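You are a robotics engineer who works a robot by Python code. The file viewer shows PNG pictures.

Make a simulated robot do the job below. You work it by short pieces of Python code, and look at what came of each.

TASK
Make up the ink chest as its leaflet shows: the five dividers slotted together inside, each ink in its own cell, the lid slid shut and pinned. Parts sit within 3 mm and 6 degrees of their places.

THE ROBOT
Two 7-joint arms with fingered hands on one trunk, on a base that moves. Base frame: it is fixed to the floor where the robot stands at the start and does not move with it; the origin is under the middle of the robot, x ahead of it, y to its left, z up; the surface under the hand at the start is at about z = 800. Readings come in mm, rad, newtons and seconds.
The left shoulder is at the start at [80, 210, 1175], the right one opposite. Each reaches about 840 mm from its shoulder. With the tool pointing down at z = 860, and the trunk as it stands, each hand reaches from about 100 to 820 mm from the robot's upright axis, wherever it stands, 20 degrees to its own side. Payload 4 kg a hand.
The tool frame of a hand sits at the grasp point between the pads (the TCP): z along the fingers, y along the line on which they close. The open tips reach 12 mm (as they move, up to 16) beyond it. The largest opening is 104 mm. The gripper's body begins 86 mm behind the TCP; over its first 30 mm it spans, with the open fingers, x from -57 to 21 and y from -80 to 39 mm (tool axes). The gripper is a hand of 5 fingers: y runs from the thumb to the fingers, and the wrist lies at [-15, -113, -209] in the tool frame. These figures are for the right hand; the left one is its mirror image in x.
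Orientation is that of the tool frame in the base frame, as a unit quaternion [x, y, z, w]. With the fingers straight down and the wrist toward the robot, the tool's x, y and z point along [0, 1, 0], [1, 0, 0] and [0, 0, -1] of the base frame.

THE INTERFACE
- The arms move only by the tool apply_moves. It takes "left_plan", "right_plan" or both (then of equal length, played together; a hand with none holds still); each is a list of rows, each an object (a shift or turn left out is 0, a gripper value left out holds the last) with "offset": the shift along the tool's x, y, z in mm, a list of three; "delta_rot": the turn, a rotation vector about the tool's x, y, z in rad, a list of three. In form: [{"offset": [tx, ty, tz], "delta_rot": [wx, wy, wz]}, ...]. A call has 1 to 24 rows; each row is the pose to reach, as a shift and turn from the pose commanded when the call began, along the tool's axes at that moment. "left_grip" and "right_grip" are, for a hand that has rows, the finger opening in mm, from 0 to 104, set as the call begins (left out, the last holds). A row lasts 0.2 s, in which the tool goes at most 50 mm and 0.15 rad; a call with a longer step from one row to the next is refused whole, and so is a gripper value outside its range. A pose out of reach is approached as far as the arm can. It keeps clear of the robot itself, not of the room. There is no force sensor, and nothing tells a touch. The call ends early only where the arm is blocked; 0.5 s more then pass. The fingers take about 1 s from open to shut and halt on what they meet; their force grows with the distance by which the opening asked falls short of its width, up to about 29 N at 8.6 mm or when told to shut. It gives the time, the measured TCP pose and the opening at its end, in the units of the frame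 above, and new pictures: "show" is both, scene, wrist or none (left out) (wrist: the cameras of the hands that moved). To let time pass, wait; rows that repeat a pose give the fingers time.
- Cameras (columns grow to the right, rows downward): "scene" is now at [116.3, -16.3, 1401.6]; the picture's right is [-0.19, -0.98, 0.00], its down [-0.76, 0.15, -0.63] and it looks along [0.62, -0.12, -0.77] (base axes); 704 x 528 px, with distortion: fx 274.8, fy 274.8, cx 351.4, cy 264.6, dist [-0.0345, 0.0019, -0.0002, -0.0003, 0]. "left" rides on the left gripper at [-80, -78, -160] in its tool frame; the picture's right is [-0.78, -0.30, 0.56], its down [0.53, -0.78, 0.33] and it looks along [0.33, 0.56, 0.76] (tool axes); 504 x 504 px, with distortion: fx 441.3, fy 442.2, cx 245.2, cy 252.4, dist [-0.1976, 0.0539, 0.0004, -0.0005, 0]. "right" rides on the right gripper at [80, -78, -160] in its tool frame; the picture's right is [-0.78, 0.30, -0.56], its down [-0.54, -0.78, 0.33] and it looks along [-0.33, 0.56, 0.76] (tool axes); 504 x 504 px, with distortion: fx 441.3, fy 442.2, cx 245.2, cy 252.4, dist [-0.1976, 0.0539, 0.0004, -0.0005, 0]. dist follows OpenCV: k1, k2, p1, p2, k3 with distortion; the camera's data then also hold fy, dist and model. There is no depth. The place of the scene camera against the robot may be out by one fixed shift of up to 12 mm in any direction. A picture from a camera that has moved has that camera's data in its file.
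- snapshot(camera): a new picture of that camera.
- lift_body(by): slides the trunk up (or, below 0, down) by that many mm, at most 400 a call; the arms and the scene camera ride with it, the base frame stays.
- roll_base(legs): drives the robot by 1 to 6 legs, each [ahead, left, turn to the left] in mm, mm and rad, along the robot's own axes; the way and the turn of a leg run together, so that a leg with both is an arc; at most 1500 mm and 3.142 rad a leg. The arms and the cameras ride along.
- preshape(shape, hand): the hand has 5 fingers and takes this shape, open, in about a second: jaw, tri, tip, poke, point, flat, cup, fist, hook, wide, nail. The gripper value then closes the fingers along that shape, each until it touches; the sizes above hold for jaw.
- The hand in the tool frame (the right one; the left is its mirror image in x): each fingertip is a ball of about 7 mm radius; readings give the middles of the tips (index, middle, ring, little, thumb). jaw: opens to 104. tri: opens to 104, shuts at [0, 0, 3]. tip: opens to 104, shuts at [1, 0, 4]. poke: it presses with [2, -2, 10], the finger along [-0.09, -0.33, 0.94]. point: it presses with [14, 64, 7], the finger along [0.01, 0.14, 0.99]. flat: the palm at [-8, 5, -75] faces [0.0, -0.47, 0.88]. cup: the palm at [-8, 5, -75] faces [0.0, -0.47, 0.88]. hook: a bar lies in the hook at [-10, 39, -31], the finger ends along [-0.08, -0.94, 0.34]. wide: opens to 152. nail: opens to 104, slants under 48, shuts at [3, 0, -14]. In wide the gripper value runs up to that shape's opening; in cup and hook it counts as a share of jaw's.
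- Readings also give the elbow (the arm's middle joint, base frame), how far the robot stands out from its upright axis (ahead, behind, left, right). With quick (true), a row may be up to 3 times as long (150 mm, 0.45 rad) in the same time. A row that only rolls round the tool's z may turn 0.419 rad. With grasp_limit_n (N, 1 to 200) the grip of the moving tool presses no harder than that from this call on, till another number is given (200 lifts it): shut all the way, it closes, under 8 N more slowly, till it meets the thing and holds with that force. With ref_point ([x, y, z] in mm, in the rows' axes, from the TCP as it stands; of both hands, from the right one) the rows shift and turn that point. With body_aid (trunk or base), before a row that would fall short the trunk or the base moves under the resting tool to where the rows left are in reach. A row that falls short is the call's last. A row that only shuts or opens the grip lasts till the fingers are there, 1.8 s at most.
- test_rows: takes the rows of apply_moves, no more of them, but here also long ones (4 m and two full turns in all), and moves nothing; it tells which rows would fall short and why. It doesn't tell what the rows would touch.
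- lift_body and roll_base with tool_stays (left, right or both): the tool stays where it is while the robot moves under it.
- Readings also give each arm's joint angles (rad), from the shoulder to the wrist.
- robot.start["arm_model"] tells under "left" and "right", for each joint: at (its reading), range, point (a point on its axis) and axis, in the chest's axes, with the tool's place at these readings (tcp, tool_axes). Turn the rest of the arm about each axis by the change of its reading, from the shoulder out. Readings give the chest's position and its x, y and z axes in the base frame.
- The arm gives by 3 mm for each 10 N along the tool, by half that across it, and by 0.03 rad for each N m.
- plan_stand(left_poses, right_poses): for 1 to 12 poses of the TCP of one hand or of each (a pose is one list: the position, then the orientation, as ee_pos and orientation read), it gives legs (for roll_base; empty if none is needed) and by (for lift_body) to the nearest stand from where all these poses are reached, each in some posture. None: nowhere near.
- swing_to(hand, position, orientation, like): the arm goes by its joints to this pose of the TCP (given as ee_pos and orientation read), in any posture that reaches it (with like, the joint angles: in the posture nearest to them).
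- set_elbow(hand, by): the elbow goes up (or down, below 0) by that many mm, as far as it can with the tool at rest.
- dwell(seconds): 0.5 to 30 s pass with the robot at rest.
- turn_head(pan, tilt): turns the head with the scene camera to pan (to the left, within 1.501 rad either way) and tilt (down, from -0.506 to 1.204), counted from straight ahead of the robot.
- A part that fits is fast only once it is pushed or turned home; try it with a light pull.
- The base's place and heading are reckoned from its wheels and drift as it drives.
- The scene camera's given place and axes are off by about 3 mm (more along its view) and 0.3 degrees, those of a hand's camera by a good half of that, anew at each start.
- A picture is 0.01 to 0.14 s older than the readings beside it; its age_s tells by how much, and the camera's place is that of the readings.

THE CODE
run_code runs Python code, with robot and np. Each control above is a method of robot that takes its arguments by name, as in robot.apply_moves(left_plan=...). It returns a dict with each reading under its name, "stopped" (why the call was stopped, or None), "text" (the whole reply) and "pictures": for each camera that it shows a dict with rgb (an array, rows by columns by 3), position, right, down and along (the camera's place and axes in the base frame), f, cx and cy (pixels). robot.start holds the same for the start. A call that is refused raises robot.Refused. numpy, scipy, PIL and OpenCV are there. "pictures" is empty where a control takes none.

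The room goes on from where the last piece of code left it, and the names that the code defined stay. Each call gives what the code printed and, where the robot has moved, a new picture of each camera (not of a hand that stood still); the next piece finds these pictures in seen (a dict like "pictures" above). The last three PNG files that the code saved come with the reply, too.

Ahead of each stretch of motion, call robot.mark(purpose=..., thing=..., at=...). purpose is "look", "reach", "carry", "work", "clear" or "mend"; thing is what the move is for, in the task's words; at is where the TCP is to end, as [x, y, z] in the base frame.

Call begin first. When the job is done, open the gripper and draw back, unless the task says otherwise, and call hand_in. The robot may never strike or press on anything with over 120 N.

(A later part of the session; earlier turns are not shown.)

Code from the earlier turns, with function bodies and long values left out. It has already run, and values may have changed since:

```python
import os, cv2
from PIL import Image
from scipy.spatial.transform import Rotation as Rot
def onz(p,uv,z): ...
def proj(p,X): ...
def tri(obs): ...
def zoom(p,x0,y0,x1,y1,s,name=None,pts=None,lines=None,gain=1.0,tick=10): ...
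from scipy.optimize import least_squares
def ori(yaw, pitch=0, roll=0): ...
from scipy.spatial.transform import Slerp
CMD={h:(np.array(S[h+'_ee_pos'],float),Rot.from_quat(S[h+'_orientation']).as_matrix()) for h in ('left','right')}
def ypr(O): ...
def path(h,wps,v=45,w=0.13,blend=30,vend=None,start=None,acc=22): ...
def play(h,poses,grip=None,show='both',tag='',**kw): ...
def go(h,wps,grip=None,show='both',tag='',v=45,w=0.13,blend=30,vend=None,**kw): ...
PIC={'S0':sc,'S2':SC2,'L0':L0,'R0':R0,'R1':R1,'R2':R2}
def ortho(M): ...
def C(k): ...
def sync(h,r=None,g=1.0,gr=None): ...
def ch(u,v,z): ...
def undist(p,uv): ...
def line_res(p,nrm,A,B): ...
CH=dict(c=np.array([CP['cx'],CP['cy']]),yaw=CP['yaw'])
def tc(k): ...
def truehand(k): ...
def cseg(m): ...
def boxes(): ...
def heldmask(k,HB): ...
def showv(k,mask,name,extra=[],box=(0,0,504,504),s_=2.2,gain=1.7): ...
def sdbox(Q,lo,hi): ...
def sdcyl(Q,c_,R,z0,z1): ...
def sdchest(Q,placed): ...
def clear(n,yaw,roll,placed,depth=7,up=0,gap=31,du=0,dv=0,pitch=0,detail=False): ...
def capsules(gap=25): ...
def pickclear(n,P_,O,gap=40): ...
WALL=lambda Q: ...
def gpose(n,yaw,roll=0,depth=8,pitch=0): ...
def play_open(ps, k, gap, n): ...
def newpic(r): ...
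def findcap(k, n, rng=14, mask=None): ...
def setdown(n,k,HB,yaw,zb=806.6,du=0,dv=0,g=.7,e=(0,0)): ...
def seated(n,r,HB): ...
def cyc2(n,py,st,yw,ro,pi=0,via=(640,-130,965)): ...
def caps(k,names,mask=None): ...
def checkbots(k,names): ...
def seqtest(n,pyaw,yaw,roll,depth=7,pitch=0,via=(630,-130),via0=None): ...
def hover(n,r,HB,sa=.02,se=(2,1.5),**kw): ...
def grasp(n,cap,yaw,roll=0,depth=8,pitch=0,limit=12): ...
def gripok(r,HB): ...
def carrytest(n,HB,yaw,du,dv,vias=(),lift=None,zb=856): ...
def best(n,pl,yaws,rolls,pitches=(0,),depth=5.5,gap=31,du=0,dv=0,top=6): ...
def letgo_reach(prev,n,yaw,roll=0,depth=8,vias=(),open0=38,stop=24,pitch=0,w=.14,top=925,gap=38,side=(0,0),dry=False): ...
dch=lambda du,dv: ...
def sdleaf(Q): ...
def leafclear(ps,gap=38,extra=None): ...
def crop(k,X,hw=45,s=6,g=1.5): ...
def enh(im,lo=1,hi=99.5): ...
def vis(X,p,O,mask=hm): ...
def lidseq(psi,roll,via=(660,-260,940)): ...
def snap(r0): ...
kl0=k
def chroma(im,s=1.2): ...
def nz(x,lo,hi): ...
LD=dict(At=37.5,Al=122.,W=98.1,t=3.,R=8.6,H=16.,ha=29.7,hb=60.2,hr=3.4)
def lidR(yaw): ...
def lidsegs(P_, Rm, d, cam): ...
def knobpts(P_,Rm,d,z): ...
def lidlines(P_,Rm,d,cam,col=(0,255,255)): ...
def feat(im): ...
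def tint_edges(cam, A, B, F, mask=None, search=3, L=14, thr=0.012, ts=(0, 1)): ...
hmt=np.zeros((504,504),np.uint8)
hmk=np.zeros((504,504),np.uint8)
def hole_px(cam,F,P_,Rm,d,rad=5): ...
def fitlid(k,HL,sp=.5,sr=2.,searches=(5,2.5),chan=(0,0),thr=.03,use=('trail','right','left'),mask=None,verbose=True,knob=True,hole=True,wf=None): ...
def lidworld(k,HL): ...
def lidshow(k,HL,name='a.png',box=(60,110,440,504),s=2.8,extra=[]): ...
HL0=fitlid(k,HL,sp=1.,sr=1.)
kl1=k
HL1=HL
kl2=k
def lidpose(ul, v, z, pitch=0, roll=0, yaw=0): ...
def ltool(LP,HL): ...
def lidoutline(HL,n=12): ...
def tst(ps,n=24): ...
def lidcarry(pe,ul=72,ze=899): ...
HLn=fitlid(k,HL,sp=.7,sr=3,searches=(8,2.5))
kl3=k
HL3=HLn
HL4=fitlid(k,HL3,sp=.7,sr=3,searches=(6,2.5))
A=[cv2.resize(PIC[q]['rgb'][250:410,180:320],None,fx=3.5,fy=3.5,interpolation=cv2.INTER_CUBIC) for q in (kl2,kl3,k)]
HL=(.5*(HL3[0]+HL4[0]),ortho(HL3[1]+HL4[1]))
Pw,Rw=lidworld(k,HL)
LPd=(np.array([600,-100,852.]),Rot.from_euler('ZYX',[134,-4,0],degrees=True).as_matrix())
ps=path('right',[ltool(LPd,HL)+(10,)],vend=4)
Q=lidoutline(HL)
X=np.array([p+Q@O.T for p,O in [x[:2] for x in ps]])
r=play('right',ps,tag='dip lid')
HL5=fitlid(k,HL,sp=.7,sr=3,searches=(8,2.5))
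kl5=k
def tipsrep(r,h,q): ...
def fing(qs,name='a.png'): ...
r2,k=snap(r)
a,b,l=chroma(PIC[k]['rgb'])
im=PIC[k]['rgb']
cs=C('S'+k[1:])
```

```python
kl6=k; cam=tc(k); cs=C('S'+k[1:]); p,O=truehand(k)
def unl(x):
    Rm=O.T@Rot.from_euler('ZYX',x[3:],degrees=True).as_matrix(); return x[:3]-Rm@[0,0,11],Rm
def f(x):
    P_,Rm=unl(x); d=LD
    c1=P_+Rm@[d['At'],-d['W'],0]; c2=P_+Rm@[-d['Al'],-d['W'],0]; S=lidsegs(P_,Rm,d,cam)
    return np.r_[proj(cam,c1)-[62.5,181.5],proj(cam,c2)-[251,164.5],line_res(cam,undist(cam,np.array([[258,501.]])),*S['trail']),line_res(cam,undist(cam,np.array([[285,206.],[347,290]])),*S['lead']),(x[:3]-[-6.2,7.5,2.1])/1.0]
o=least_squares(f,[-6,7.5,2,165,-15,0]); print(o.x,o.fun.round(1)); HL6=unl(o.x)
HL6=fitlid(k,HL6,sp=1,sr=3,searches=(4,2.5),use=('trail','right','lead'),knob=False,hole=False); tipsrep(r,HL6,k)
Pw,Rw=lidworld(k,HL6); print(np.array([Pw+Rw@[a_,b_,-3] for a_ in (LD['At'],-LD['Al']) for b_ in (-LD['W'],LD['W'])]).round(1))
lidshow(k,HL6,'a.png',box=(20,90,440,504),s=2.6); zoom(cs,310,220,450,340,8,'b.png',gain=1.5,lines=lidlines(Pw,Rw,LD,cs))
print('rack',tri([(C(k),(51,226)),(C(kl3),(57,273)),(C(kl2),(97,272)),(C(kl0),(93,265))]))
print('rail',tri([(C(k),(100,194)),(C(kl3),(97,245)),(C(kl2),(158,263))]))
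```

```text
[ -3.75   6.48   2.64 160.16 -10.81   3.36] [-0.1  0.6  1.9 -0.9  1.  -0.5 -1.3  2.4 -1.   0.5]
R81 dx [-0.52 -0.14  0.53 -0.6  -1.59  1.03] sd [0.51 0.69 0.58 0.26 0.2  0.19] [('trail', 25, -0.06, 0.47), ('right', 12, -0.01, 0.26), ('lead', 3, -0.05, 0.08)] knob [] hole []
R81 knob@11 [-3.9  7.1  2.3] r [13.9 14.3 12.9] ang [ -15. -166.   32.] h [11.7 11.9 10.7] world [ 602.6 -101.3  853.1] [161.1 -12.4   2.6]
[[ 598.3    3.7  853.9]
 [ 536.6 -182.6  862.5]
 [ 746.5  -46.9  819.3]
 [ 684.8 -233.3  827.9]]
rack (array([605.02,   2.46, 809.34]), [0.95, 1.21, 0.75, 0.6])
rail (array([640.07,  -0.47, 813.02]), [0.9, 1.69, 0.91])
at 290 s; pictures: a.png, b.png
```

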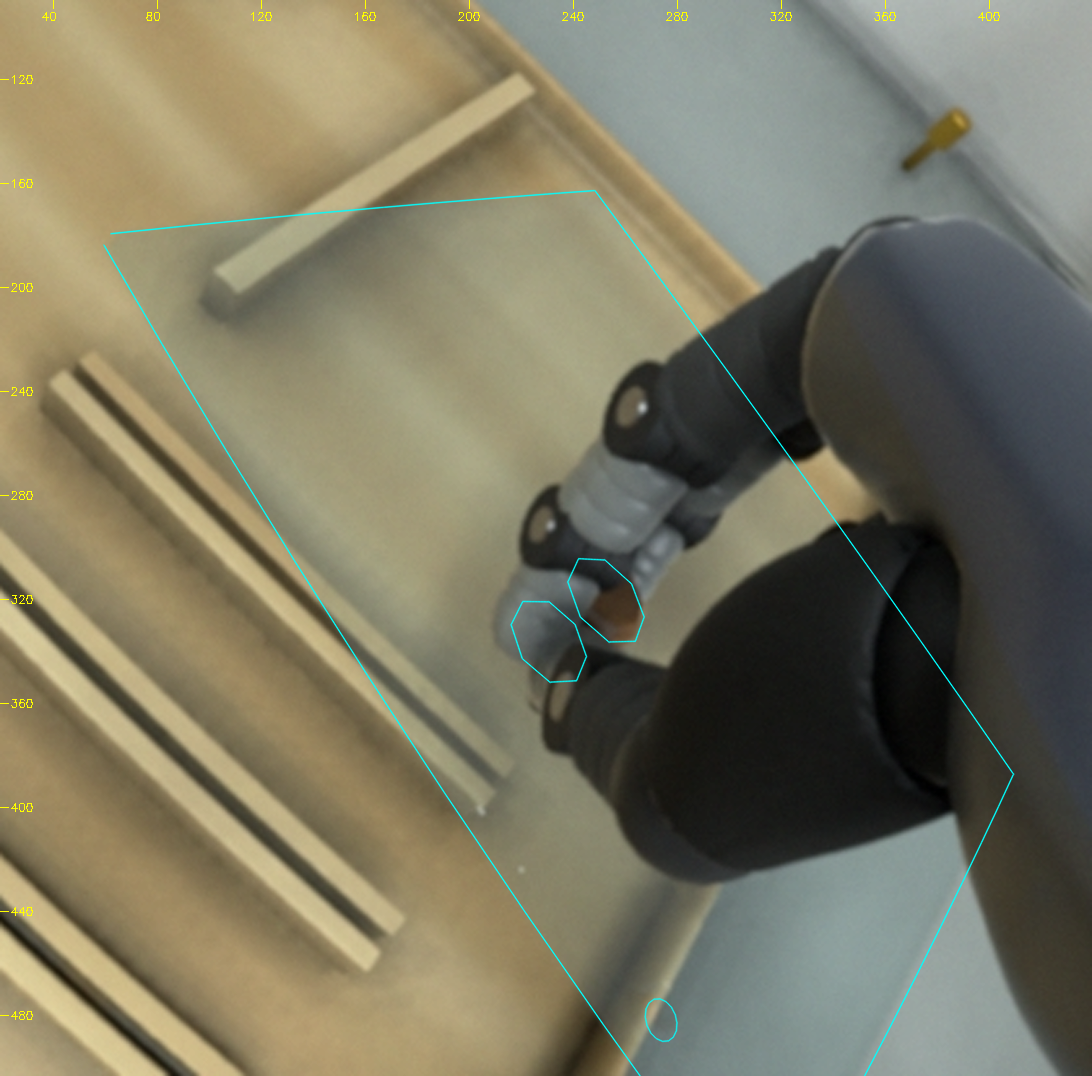

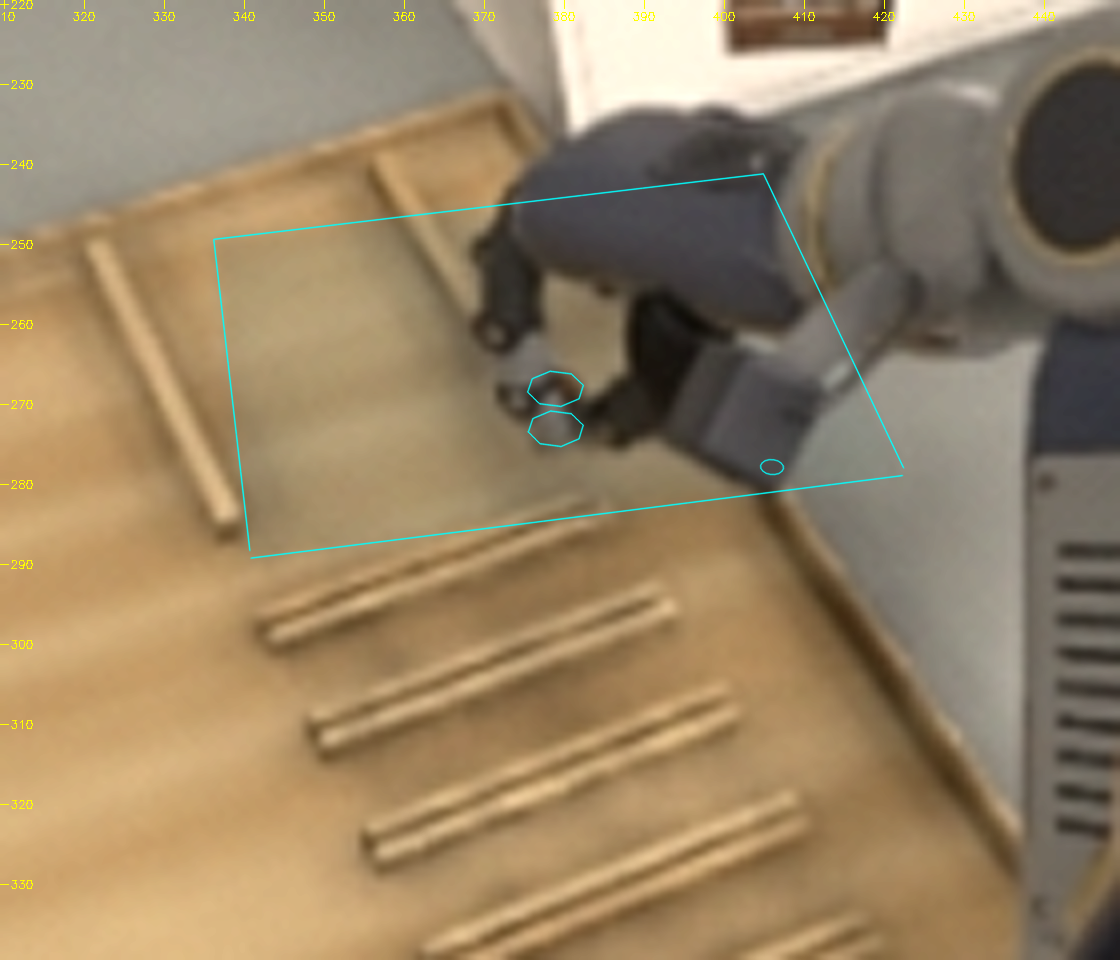

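```python
def seq0(lyaw,K,tilt=10,psi=0,roll=0):
    p0,O0=CMD['right']; K=np.array(K,float); y0=15.6; py=lyaw+psi
    W_=[(K+[0,0,3],O0),(K+[0,0,45],O0)]+[(K+[0,0,50],ori(y0+f_*(py-y0),0,roll)) for f_ in (.33,.66,1)]+[(K,ori(py,0,roll)),(K+[0,0,30],ori(py,tilt,roll))]
    ply=CH['yaw']+psi
    for f_,q in ((.25,(600,-120,925)),(.5,(600,-255,935)),(.75,(632,-385,945))): W_.append((np.array(q,float),ori(py+f_*(ply-py),tilt,roll)))
    W_+=[(ch(196,0,920),ori(ply,tilt,roll)),(ch(196,0,890),ori(ply,tilt,roll)),(ch(120,0,888),ori(ply,0,roll)),(ch(50,0,888),ori(ply,0,roll))]
    return tst(W_)
print(ori(0,10,0).round(2))
for ly in (158,140,120,100,80):
    for tl in (10,-10): print(ly,tl,seq0(ly,(625,-70,836),tl))
```

```text
[[ 0.    0.98  0.17]
 [ 1.    0.    0.  ]
 [ 0.    0.17 -0.98]]
158 10 right hand would fall short: row 14 (row 14: the arm would meet the robot's body; short by 30.0 mm and 0.0 rad; another posture of the arm reaches the last pose; with bod
158 -10 every row is in reach
140 10 every row is in reach
140 -10 every row is in reach
120 10 every row is in reach
120 -10 every row is in reach
100 10 every row is in reach
100 -10 every row is in reach
80 10 every row is in reach
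80 -10 every row is in reach
at 290 s; pictures: scene
```

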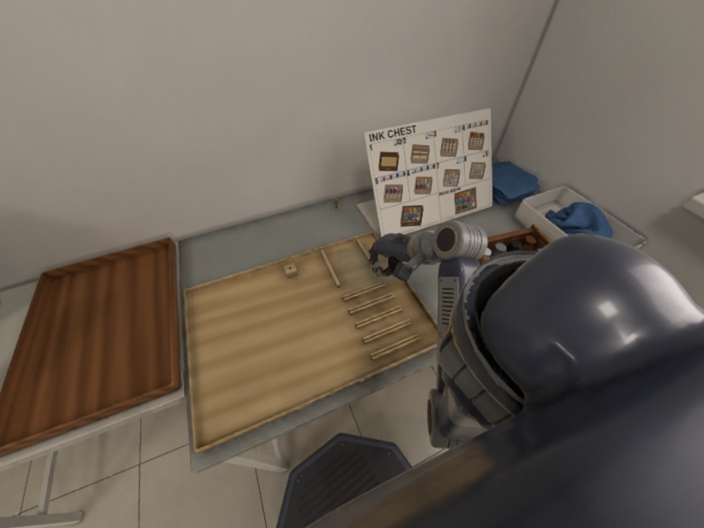

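```python
p0,O0=CMD['right']; Kt=np.array([-3.9,7.1,2.3]); p,O=truehand(k); Kw=p+O@Kt; print(Kw)
O1=Rot.from_euler('z',-3,degrees=True).as_matrix()@O0; K1=np.array([618,-76,835.2])
W_=[(np.array([611,-88,853.])-O1@Kt,O1,7),(K1-O1@Kt,O1,6)]
ps=path('right',W_,blend=[5],vend=3); print(len(ps),tst(ps))
robot.mark(purpose='mend',thing='lid',at=ps[-1][0].tolist())
r=play('right',ps,tag='lay lid'); k=newpic(r); print(r['right_fingertips'])
p,O=truehand(k); Rm=O.T@lidR(158); HLg=(Kt-Rm@[0,0,11],Rm)
HL7=fitlid(k,HLg,sp=1.5,sr=4,searches=(20,8,2.5),use=('trail','right','lead'),knob=False,hole=False); tipsrep(r,HL7,k)
lidshow(k,HL7,'a.png',box=(20,90,440,504),s=2.6)
```

```text
[ 604.99 -101.6   863.77]
7 every row is in reach
t=291.9 right pos [608.8 -73.7 838.7] ypr [12.63  6.79  3.82] err [-1.21  0.29  1.77] gap 7.6 stopped None
[[9.9, -1.0, 0.0], [-10.7, 16.1, 4.5], [-25.2, -5.8, -64.3], [-36.6, -5.3, -69.9], [1.3, -6.1, 1.1]]
R82 dx [ 2.54 -0.09 -0.83 13.21  9.07 -5.22] sd [0.67 1.5  1.34 1.92 1.07 0.75] [('trail', 2, 0.02, 0.09), ('lead', 3, -0.01, 0.6)] knob [] hole []
R82 knob@11 [-2.4  5.   3. ] r [12.6 13.7 11.7] ang [ -19. -174.   24.] h [17.2  8.2 12.6] world [615.  -77.7 825.6] [153.8   9.6  12.9]
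at 292 s; pictures: scene, right, a.png
```

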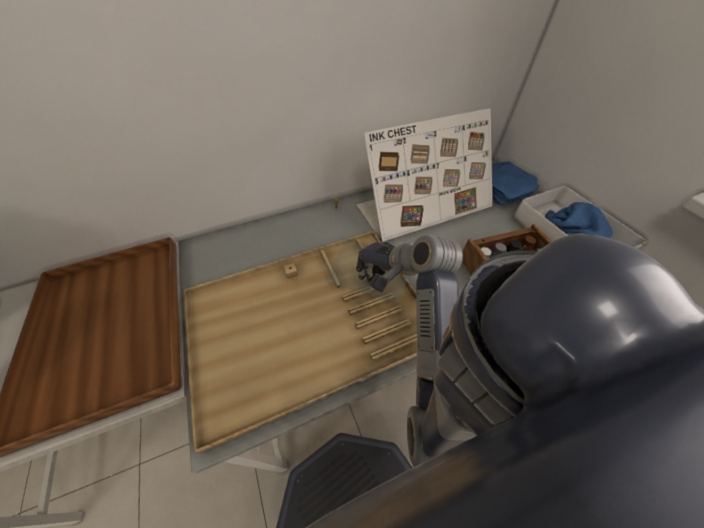

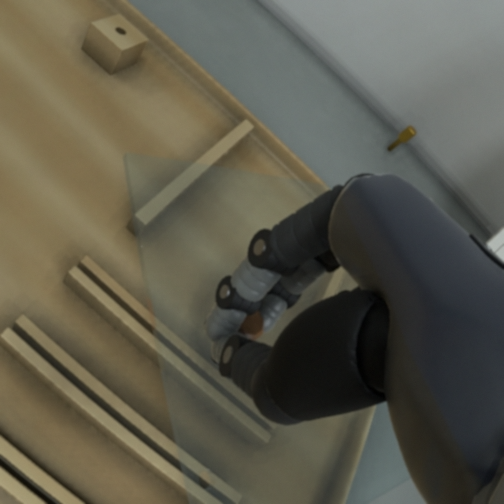

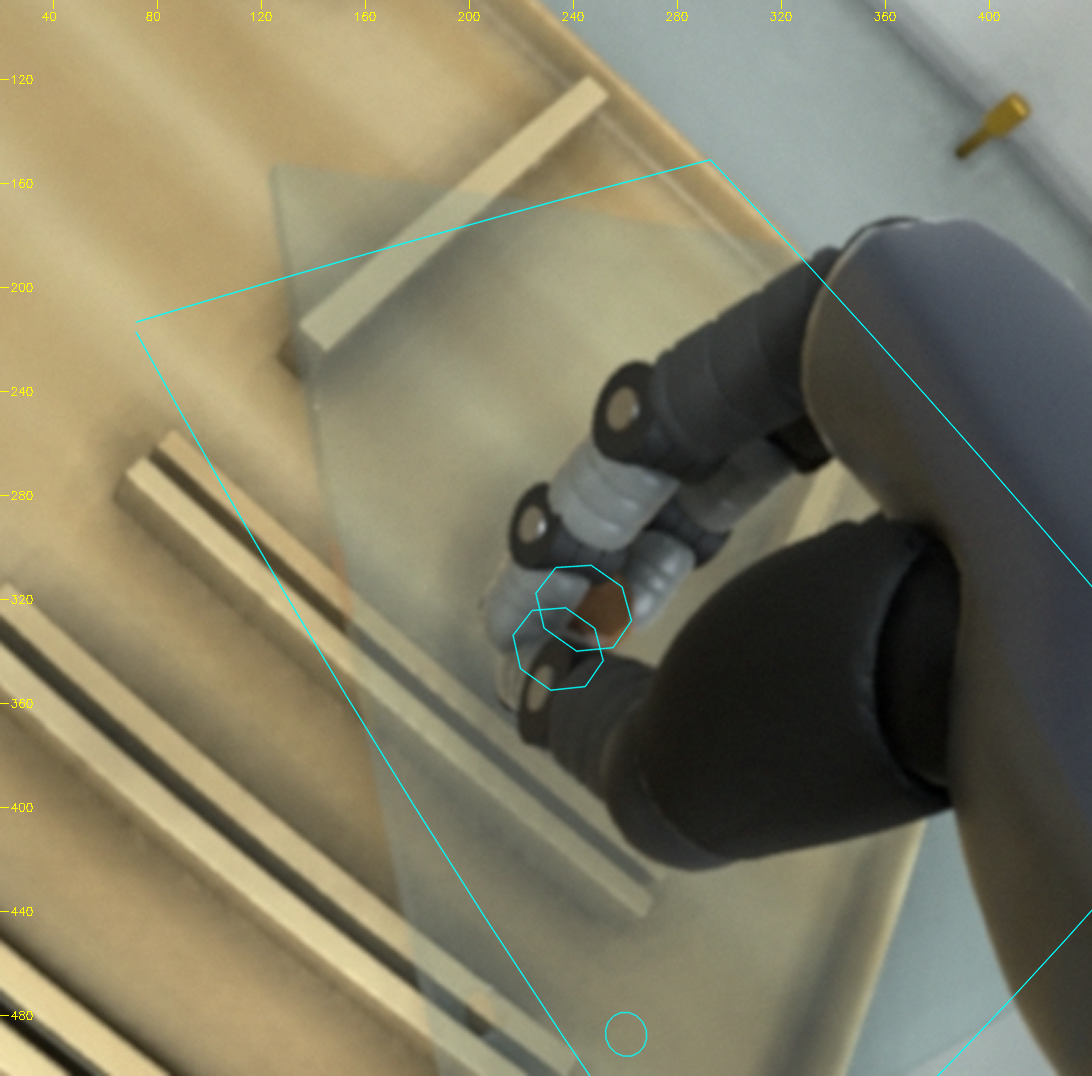

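```python
def lidsearch(k,Kt,yaws,pits=(0,),rolls=(0,),mask=None):
    cam=tc(k); F=cv2.GaussianBlur(feat(cam['rgb'])[...,0],(0,0),1.5); p,O=truehand(k); mask=hmk if mask is None else mask; best=[]
    for y in yaws:
        for pi in pits:
            for ro in rolls:
                Rm=O.T@Rot.from_euler('ZYX',[y,pi,ro],degrees=True).as_matrix(); P_=Kt-Rm@[0,0,11]; sc=0
                for n,(A,B) in lidsegs(P_,Rm,LD,cam).items():
                    X=np.linspace(A,B,40); ins=Rm@{'trail':[-1,0,0],'lead':[1,0,0],'right':[0,1,0],'left':[0,-1,0]}[n]
                    dd=(X-cam['position'])@cam['along']; nr=np.hypot((X-cam['position'])@cam['right'],(X-cam['position'])@cam['down'])/np.maximum(dd,1)
                    a=proj(cam,X+2*ins); b=proj(cam,X-2*ins); ok=(dd>20)&(nr<1)&(a>1).all(1)&(a<502).all(1)&(b>1).all(1)&(b<502).all(1); a=a[ok].astype(int); b=b[ok].astype(int); m=mask[a[:,1],a[:,0]]==0
                    sc+=np.clip(F[b[m,1],b[m,0]]-F[a[m,1],a[m,0]],-.1,.1).sum()
                best.append((sc,y,pi,ro,P_,Rm))
    b=max(best,key=lambda x:x[0]); print('search',b[:4]); return b[4],b[5]
HLg=lidsearch(k,np.array([-3.5,5,2.8]),np.arange(120,150,1.),(-4,-2,0,2),(-3,0,3))
HL7=fitlid(k,HLg,sp=1.2,sr=3,searches=(6,2.5),use=('trail','right'),knob=False,hole=True); tipsrep(r,HL7,k); kl7=k
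Pw,Rw=lidworld(k,HL7); print(np.array([Pw+Rw@[a_,b_,-3] for a_ in (LD['At'],-LD['Al']) for b_ in (-LD['W'],LD['W'])]).round(1),'CoM',Pw+Rw@[-41,0,0])
lidshow(k,HL7,'a.png',box=(20,90,440,504),s=2.6); cs=C('S'+k[1:]); zoom(cs,310,220,450,340,8,'b.png',gain=1.5,lines=lidlines(Pw,Rw,LD,cs))
```

```text
search (np.float32(4.567767), np.float64(137.0), -2, -3)
R82 dx [-0.07 -3.04 -0.04  2.58  1.65 -0.81] sd [0.51 0.23 1.03 0.6  0.38 0.3 ] [('trail', 20, 0.08, 0.33), ('right', 13, -0.04, 0.17)] knob [] hole [array([-2.96,  0.29])]
R82 knob@11 [-1.9  7.5  3.1] r [14.6 12.4 14.1] ang [   4. -169.   44.] h [13.8 10.1 11.6] world [616.8 -73.5 825.4] [136.1  -0.4  -0.4]
[[ 658.    23.3  823.3]
 [ 521.8 -118.4  822. ]
 [ 773.6  -87.8  822.3]
 [ 637.4 -229.5  820.9]] CoM [ 646.4  -101.9   825.13]
at 292 s; pictures: a.png, b.png
```

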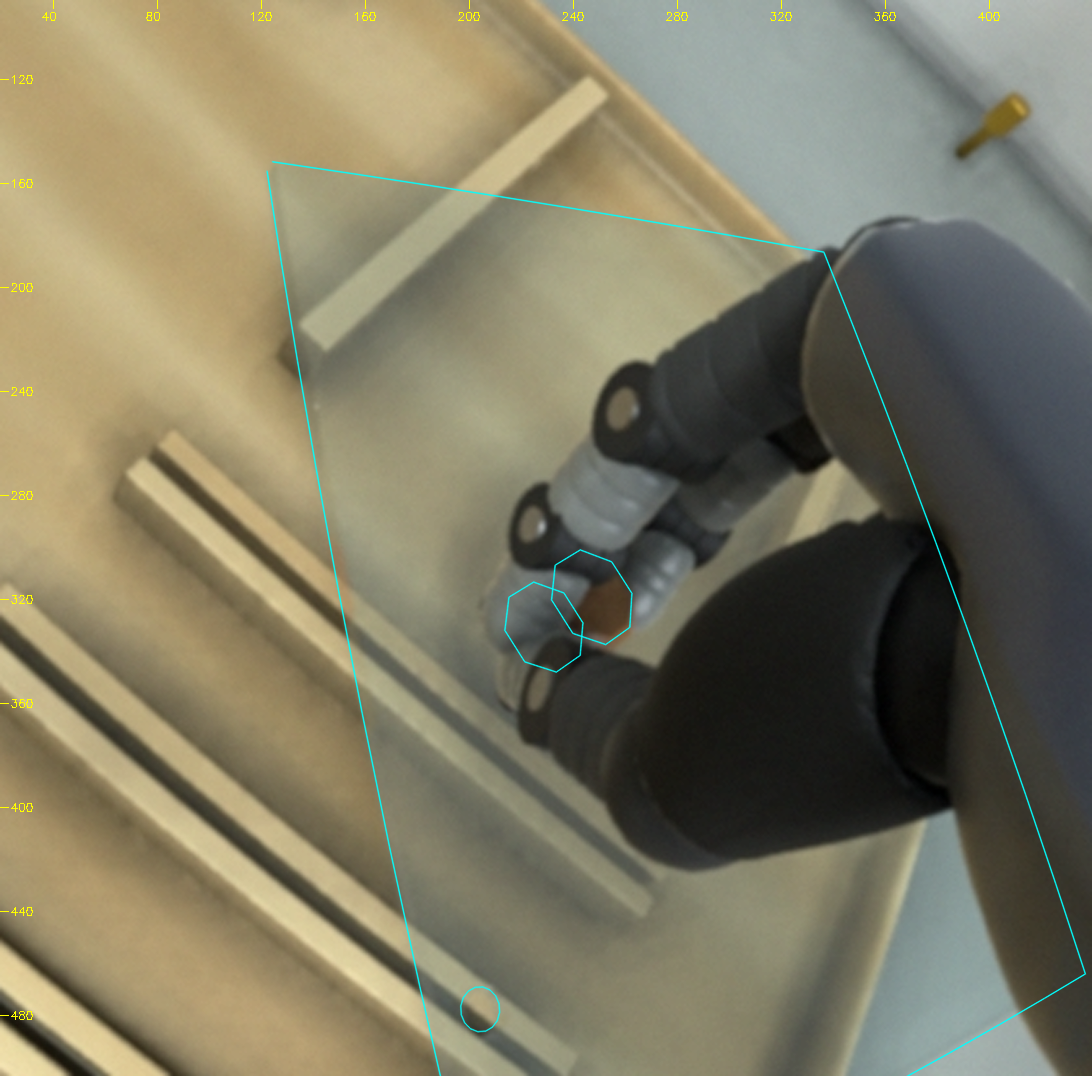

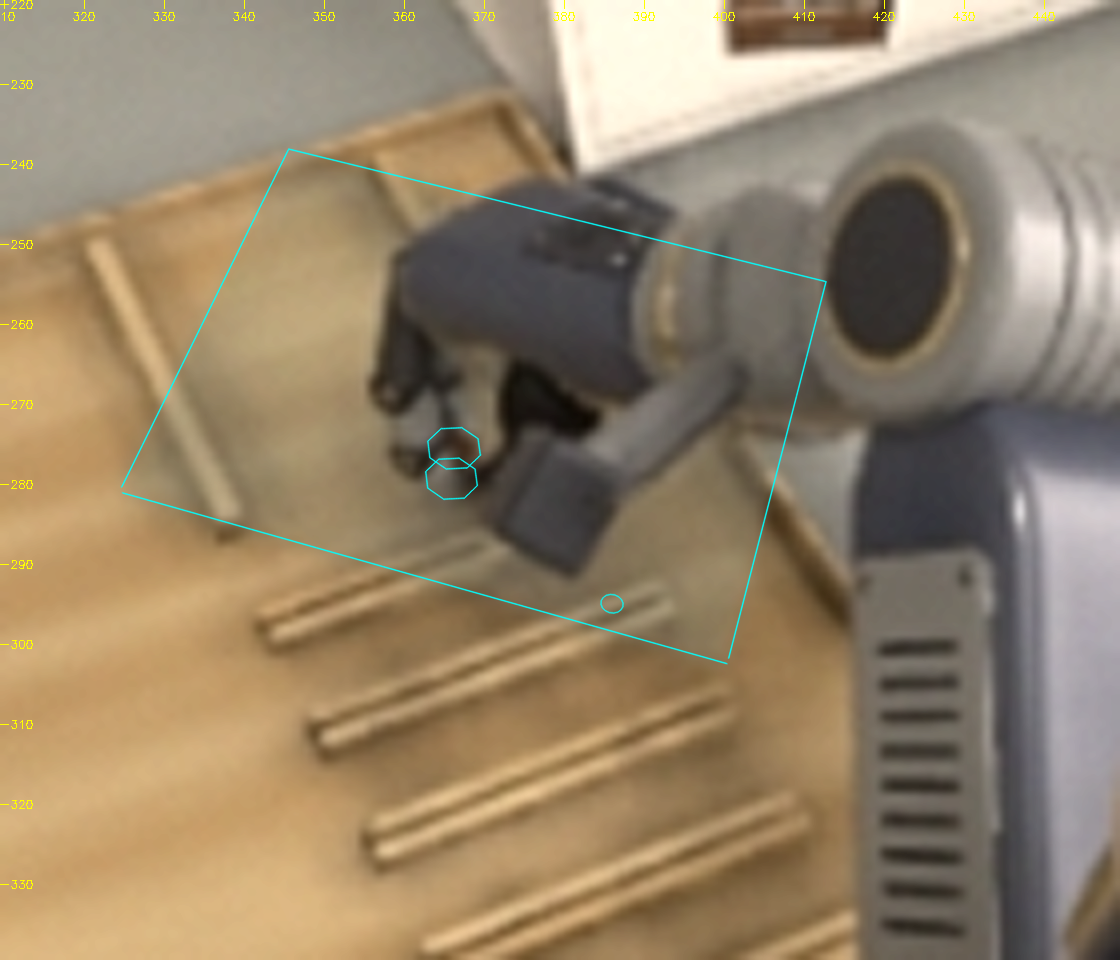

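```python
PL=np.array([616.8,-73.5,824.]); YL=136.1
Og=ori(YL,0,0); Gk=PL+[0,0,8]-Og@[-.3,1.0,3.0]
p0,O0=CMD['right']; s_=Slerp([0,1],Rot.from_matrix([O0,Og]))
W_=[(p0+[0,0,22],O0,11),(Gk+[0,0,34],s_(.3).as_matrix()),(Gk+[0,0,34],s_(.8).as_matrix()),(Gk+[0,0,26],Og)]
ps=path('right',W_,blend=[4,3,3],w=.14); print(len(ps),tst(ps+[(Gk,Og)]),leafclear(ps,36))
robot.mark(purpose='mend',thing='lid',at=Gk.tolist())
play('right',[(p0,O0)],grip=38,show=None)
r=play('right',ps,tag='turn over knob'); k=newpic(r); print(r['right_fingertips'],r['right_joint angles'],r['right_elbow'])
p,O=truehand(k); HLg=(O.T@(PL-p),O.T@lidR(YL))
HLh=fitlid(k,HLg,sp=2,sr=1,searches=(8,2.5),use=('trail','right','left'),mask=hmt); Pw,Rw=lidworld(k,HLh); print(Pw,Rot.from_matrix(Rw).as_euler('ZYX',degrees=True))
lidshow(k,HLh,'a.png',box=(0,60,504,504),s=2.2)
```

```text
19 every row is in reach 107.11341698661539
t=294.1 right pos [610.3 -74.2 839.5] ypr [12.62  6.66  4.16] err [ 0.29 -0.21  2.57] gap 39.9 stopped None
t=298.4 right pos [617.4 -75.7 862.2] ypr [136.05   0.17  -0.2 ] err [ 0.09 -1.29  1.2 ] gap 37.8 stopped None
[[7.9, 26.7, 4.5], [-9.2, 26.7, 4.0], [-24.5, -6.4, -56.3], [-35.7, -7.6, -61.8], [-0.4, -26.2, 2.7]] [1.086, 1.216, -1.449, 1.251, 1.787, -1.85, -1.969] [430.3, -255.9, 1066.7]
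R83 dx [-3.07 -0.97 -1.75 -0.37  3.06 -2.59] sd [0.17 0.09 0.18 0.17 0.31 0.15] [('trail', 14, -0.08, 0.57), ('right', 3, 0.01, 0.12), ('left', 6, -0.03, 0.17)] knob [4.5, 0.3, -0.2, -0.1, 0.6, -0.8] hole [array([ 0.09, -1.6 ])]
[620.15 -75.3  822.27] [133.5    3.05  -0.44]
at 298 s; pictures: scene, right, a.png
```

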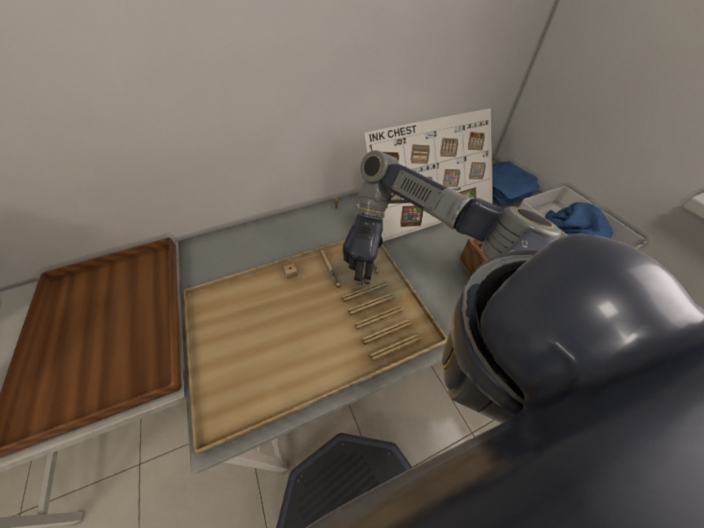

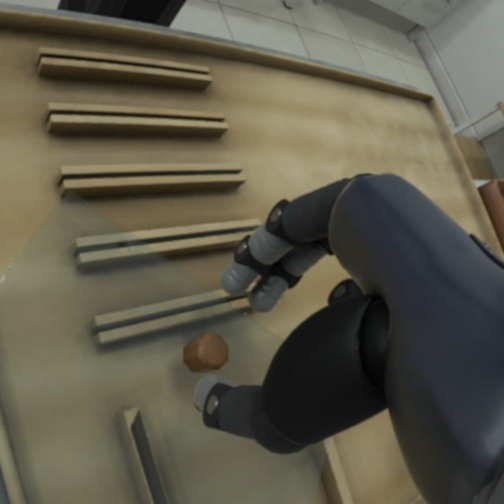

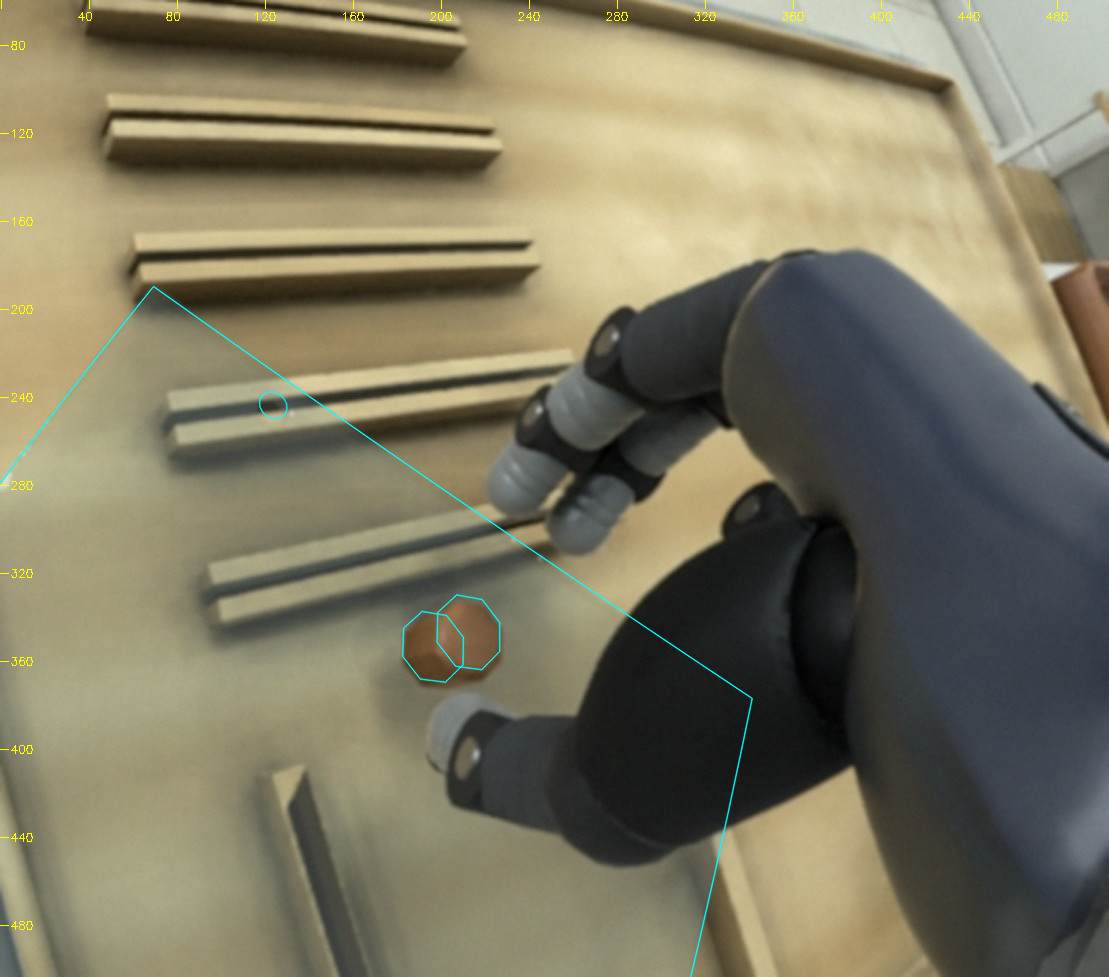

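```python
kl8=k
def knobfit(k,P0_,yaw,z=824):
    c_=C(k); Fc=cv2.GaussianBlur(feat(c_['rgb'])[...,0],(0,0),.7); best=[]
    yy,xx=np.mgrid[0:504,0:504]
    u0=proj(c_,P0_+[0,0,8]); roi=(np.hypot(xx-u0[0],yy-u0[1])<34); m=((Fc>.5*(np.percentile(Fc[roi],92)+np.percentile(Fc[roi],30)))&roi).astype(np.uint8)
    cnt=max(cv2.findContours(cv2.resize(m,None,fx=1,fy=1),cv2.RETR_EXTERNAL,cv2.CHAIN_APPROX_NONE)[0],key=len)[:,0].astype(float)
    from scipy.spatial import ConvexHull
    def f(x):
        P_=np.r_[x[:2],z]; Q=proj(c_,np.vstack([knobpts(P_,lidR(yaw),LD,0),knobpts(P_,lidR(yaw),LD,16)])); eq=ConvexHull(Q).equations
        return (cnt@eq[:,:2].T+eq[:,2]).max(1)+.5-x[2]
    o=least_squares(f,np.r_[P0_[:2],0],loss='soft_l1'); print('knob',o.x,'res %.2f'%o.fun.std()); return np.r_[o.x[:2],z]
Pk=knobfit(k,np.array([620,-75,824.]),134)
c_=C(k); F=feat(c_['rgb'])[...,[0,0]].copy()
for yw in (134,):
    for n,(A,B) in lidsegs(Pk,lidR(yw),LD,c_).items():
        e=tint_edges(c_,A,B,F,hmt,search=6,thr=.04,ts=(.03,.97))
        if len(e)>1: X=(onz(c_,e[:,:2],A[2])-Pk)@lidR(yw); print(n,X[:,:2].round(1).tolist())
zoom(c_,0,170,330,504,3.2,'a.png',lines=lidlines(Pk,lidR(134),LD,c_),gain=1.5,tick=40)
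```

```text
knob [621.21 -76.39   0.2 ] res 0.35
trail [[35.8, -35.9], [36.5, 7.3], [36.4, 15.2], [36.5, 23.0], [36.7, 30.9], [37.1, 38.7], [36.6, 54.0], [37.1, 61.4], [37.0, 68.8], [37.2, 76.2], [37.3, 83.1]]
right [[-12.8, -97.9], [-21.1, -98.4], [-29.0, -98.5]]
left [[28.8, 97.7], [20.8, 97.7], [13.7, 97.9], [6.5, 97.9], [-0.7, 98.1], [-7.5, 98.1]]
at 298 s; pictures: a.png
```

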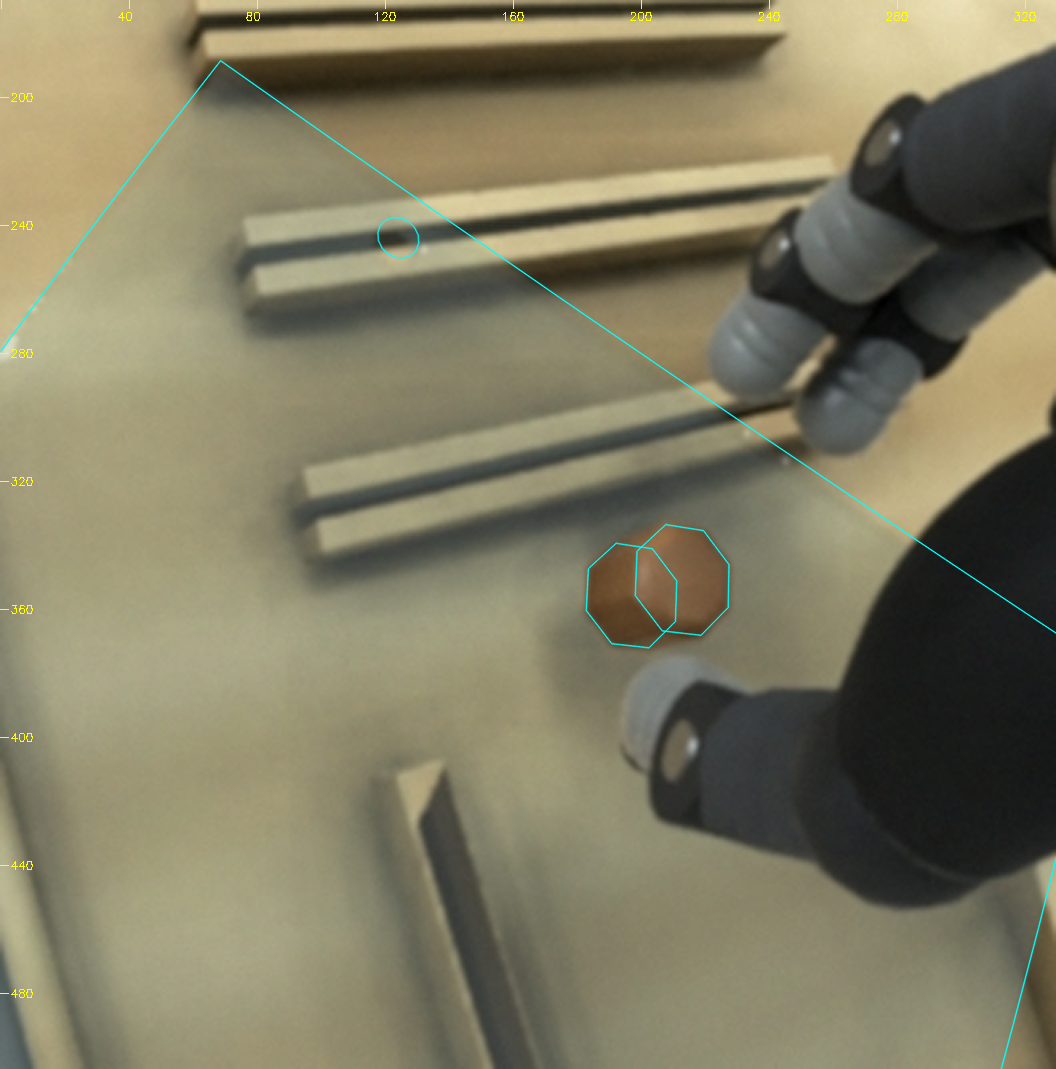

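```python
PL=Pk.copy(); YL=133.3
Og=ori(YL,0,0); Gk=PL+[0,0,8.0]-Og@[-.3,.8,3.0]
sync('right',r,g=.7,gr=.4)
robot.mark(purpose='mend',thing='lid',at=Gk.tolist())
r=go('right',[(Gk,Og,12)],show='wrist',vend=3); r['pictures']['scene']=robot.snapshot(camera='scene')['pictures']['scene']; k=newpic(r)
Pk2=knobfit(k,PL,YL); p,O=truehand(k); print('knob in tool',O.T@(Pk2+[0,0,8]-p),r['right_fingertips'])
zoom(C(k),140,250,330,440,5,'a.png',lines=lidlines(Pk2,lidR(YL),LD,C(k)),gain=1.5,tick=40)
```

```text
t=299.4 right pos [622.  -75.8 837.3] ypr [133.54  -0.23  -0.28] err [0.46 1.37 2.3 ] gap 38.3 stopped None
knob [621.02 -75.62   0.11] res 0.37
knob in tool [0.6  0.82 5.29] [[7.9, 26.7, 4.5], [-9.2, 26.7, 4.0], [-24.5, -6.4, -56.3], [-35.7, -7.6, -61.8], [-0.4, -26.2, 2.7]]
at 299 s; pictures: scene, right, a.png
```

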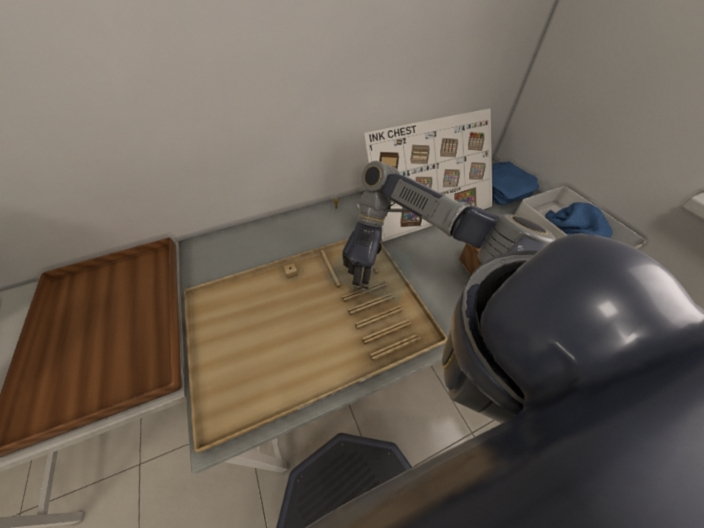

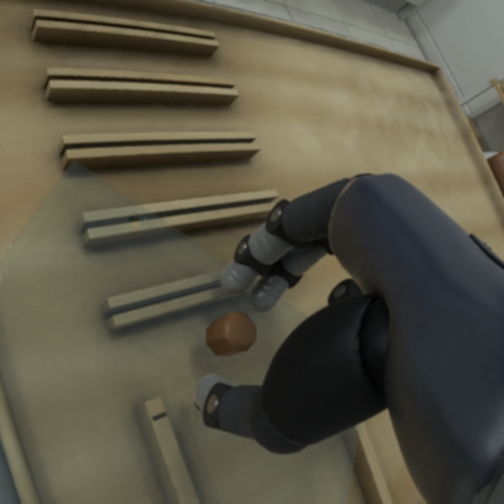

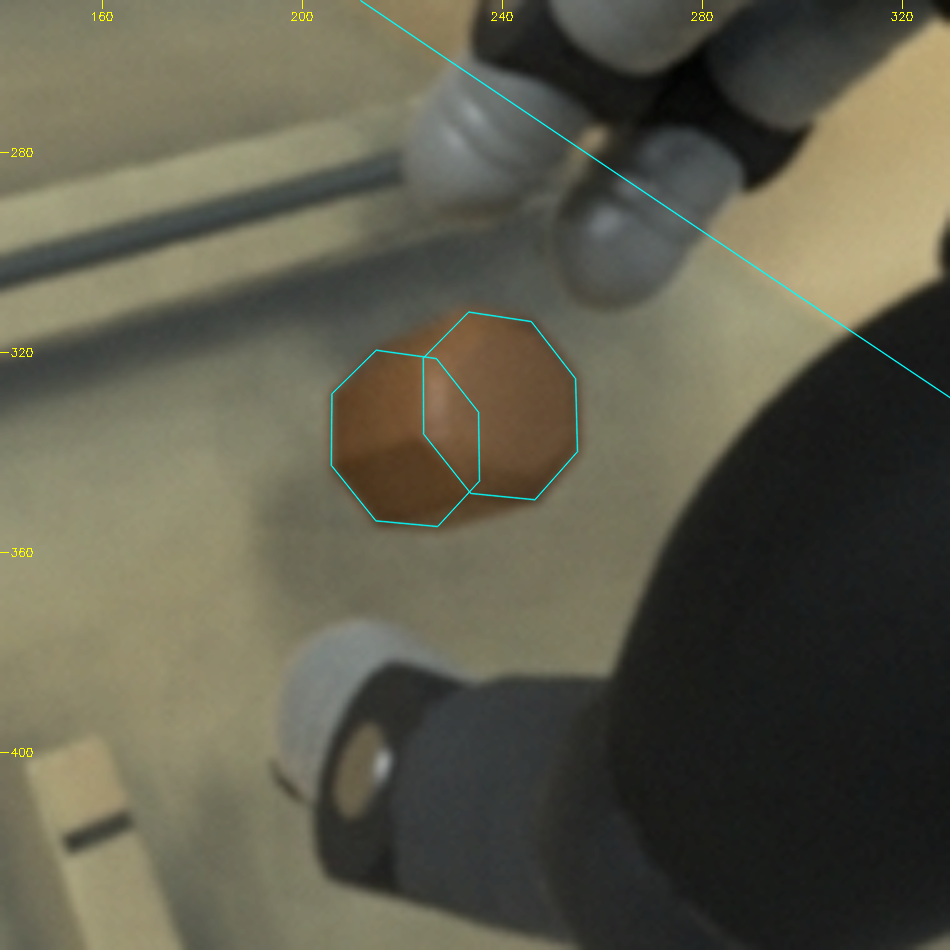

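```python
def knobcnt(k,u0):
    c_=tc(k); Fc=cv2.GaussianBlur(feat(c_['rgb'])[...,0],(0,0),.7); yy,xx=np.mgrid[0:504,0:504]; roi=(np.hypot(xx-u0[0],yy-u0[1])<36)
    m=((Fc>.5*(np.percentile(Fc[roi],92)+np.percentile(Fc[roi],30)))&roi).astype(np.uint8); return max(cv2.findContours(m,cv2.RETR_EXTERNAL,cv2.CHAIN_APPROX_NONE)[0],key=len)[:,0].astype(float)
from scipy.spatial import ConvexHull
for q,Pq in ((kl0,np.array([649.3,-61.0,824.])),(kl8,Pk),(k,Pk2)):
    yl=178.3 if q==kl0 else YL
    cam=tc(q); p,O=truehand(q); H0=(O.T@(Pq-p),O.T@lidR(yl)); F=feat(cam['rgb'])[...,[0,0]].copy(); S=lidsegs(*H0,LD,cam); E=[]
    for n in ('trail','right','left'):
        e=tint_edges(cam,*S[n],F,hmt,search=4,thr=.05,ts=(.02,.98))
        if len(e)>1: E.append((n,undist(cam,e[:,:2])))
    cnt=knobcnt(q,proj(cam,H0[0]+H0[1]@[0,0,8]))
    def un(x): return H0[0]+x[:3],H0[1]@Rot.from_rotvec(np.radians(x[3:6])).as_matrix()
    def f(x):
        P_,Rm=un(x); S=lidsegs(P_,Rm,LD,cam); Q=proj(cam,np.vstack([knobpts(P_,Rm,LD,0),knobpts(P_,Rm,LD,16)])); eq=ConvexHull(Q).equations
        return np.concatenate([line_res(cam,e,*S[n])/.3 for n,e in E]+[((cnt@eq[:,:2].T+eq[:,2]).max(1)+.5-x[6])/1.2,x[3:5]/.5])
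    o=least_squares(f,np.zeros(7),loss='soft_l1'); P_,Rm=un(o.x); print(q,[(n,len(e)) for n,e in E],'foot in tool',P_.round(2),'world',(p+O@P_).round(1),'rot',o.x[3:].round(2),'sd',np.sqrt(np.diag(np.linalg.inv(o.jac.T@o.jac))).round(2))
fing((kl0,kl8,k))
```

```text
R74 [('trail', 16), ('right', 10), ('left', 3)] foot in tool [-7.85  1.59 36.29] world [649.4 -61.  823.6] rot [ 0.24  0.56 -0.12  0.27] sd [0.09 0.08 0.19 0.1  0.18 0.05 0.13]
R83 [('trail', 10), ('right', 3), ('left', 6)] foot in tool [-2.21 -3.33 38.65] world [621.4 -76.3 823.6] rot [0.04 1.38 0.26 0.21] sd [0.06 0.1  0.15 0.15 0.33 0.15 0.12]
R84 [('trail', 9), ('right', 4), ('left', 6)] foot in tool [ 0.56  0.71 13.4 ] world [621.2 -75.7 823.9] rot [-0.32  1.26  0.45  0.14] sd [0.05 0.09 0.12 0.12 0.31 0.14 0.11]
at 299 s; pictures: a.png
```

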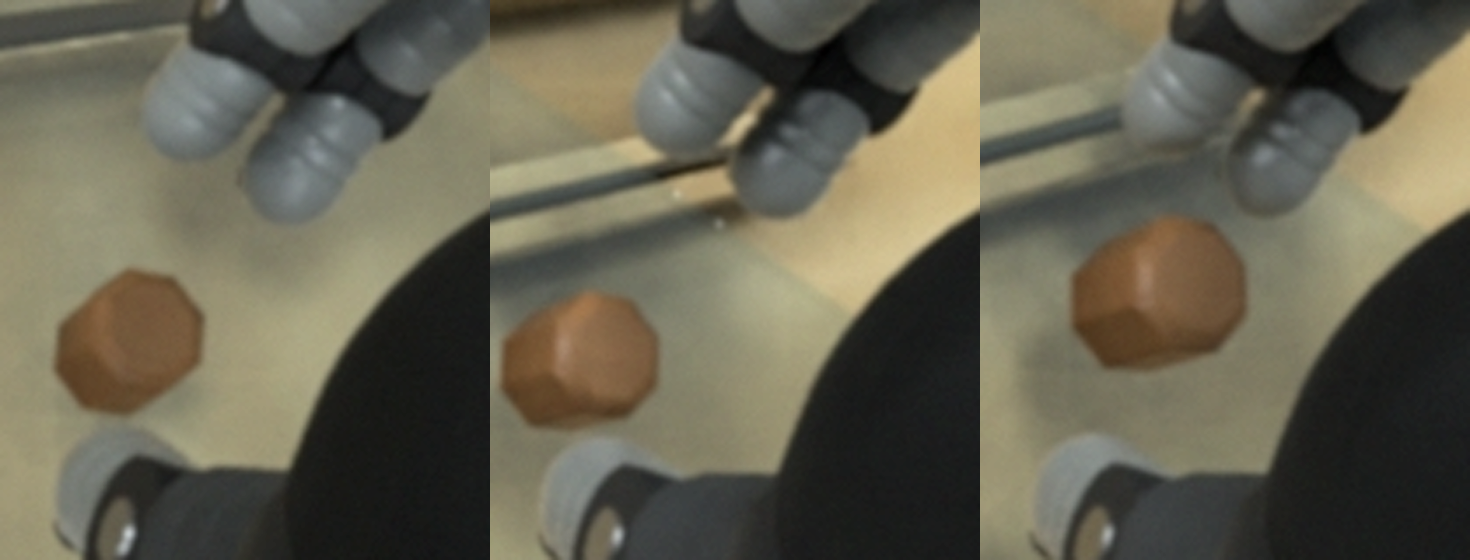

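```python
p0,O0=CMD['right']; p1=p0+O0@[1.2,0,-.8]
r=play('right',[(p1,O0),(p1,O0)],grip=0,tag='regrip lid',grasp_limit_n=20,show=None)
r=play('right',[(p1,O0)],tag='regrip lid'); k=newpic(r); print(r['right_fingertips']); kl9=k
p,O=truehand(k); HLg=(O.T@(Pk2-p),O.T@lidR(YL))
HLa=fitlid(k,HLg,sp=2,sr=1,searches=(8,2.5),use=('trail','right','left'),hole=False,knob=False); tipsrep(r,HLa,k)
lidshow(k,HLa,'b.png',box=(0,100,400,504),s=2.6); fing((kl1,k))
```

```text
t=300.3 right pos [622.6 -77.8 837.1] ypr [133.33  -0.34  -0.23] err [1.93 0.2  1.3 ] gap 21.8 stopped None
t=301.0 right pos [622.8 -77.9 837.5] ypr [133.32  -0.38  -0.34] err [2.13 0.1  1.7 ] gap 9.6 stopped None
[[9.3, 16.0, 5.6], [-8.5, 15.6, 4.4], [-24.5, -6.4, -56.3], [-35.7, -7.6, -61.8], [0.5, -13.8, 3.8]]
R85 dx [-1.54  0.11 -0.24 -0.24  1.23  0.01] sd [0.54 0.19 0.47 0.34 0.39 0.19] [('trail', 11, -0.07, 0.32), ('right', 5, -0.02, 0.25), ('left', 7, -0.0, 0.29)] knob [] hole []
R85 knob@11 [-0.2  1.4  2.7] r [17.5 16.5 15.2] ang [ 33. -30. 178.] h [8.3 9.5 9.7] world [622.2 -77.  823.8] [133.3   1.2  -0.2]
at 301 s; pictures: scene, right, b.png, a.png
```

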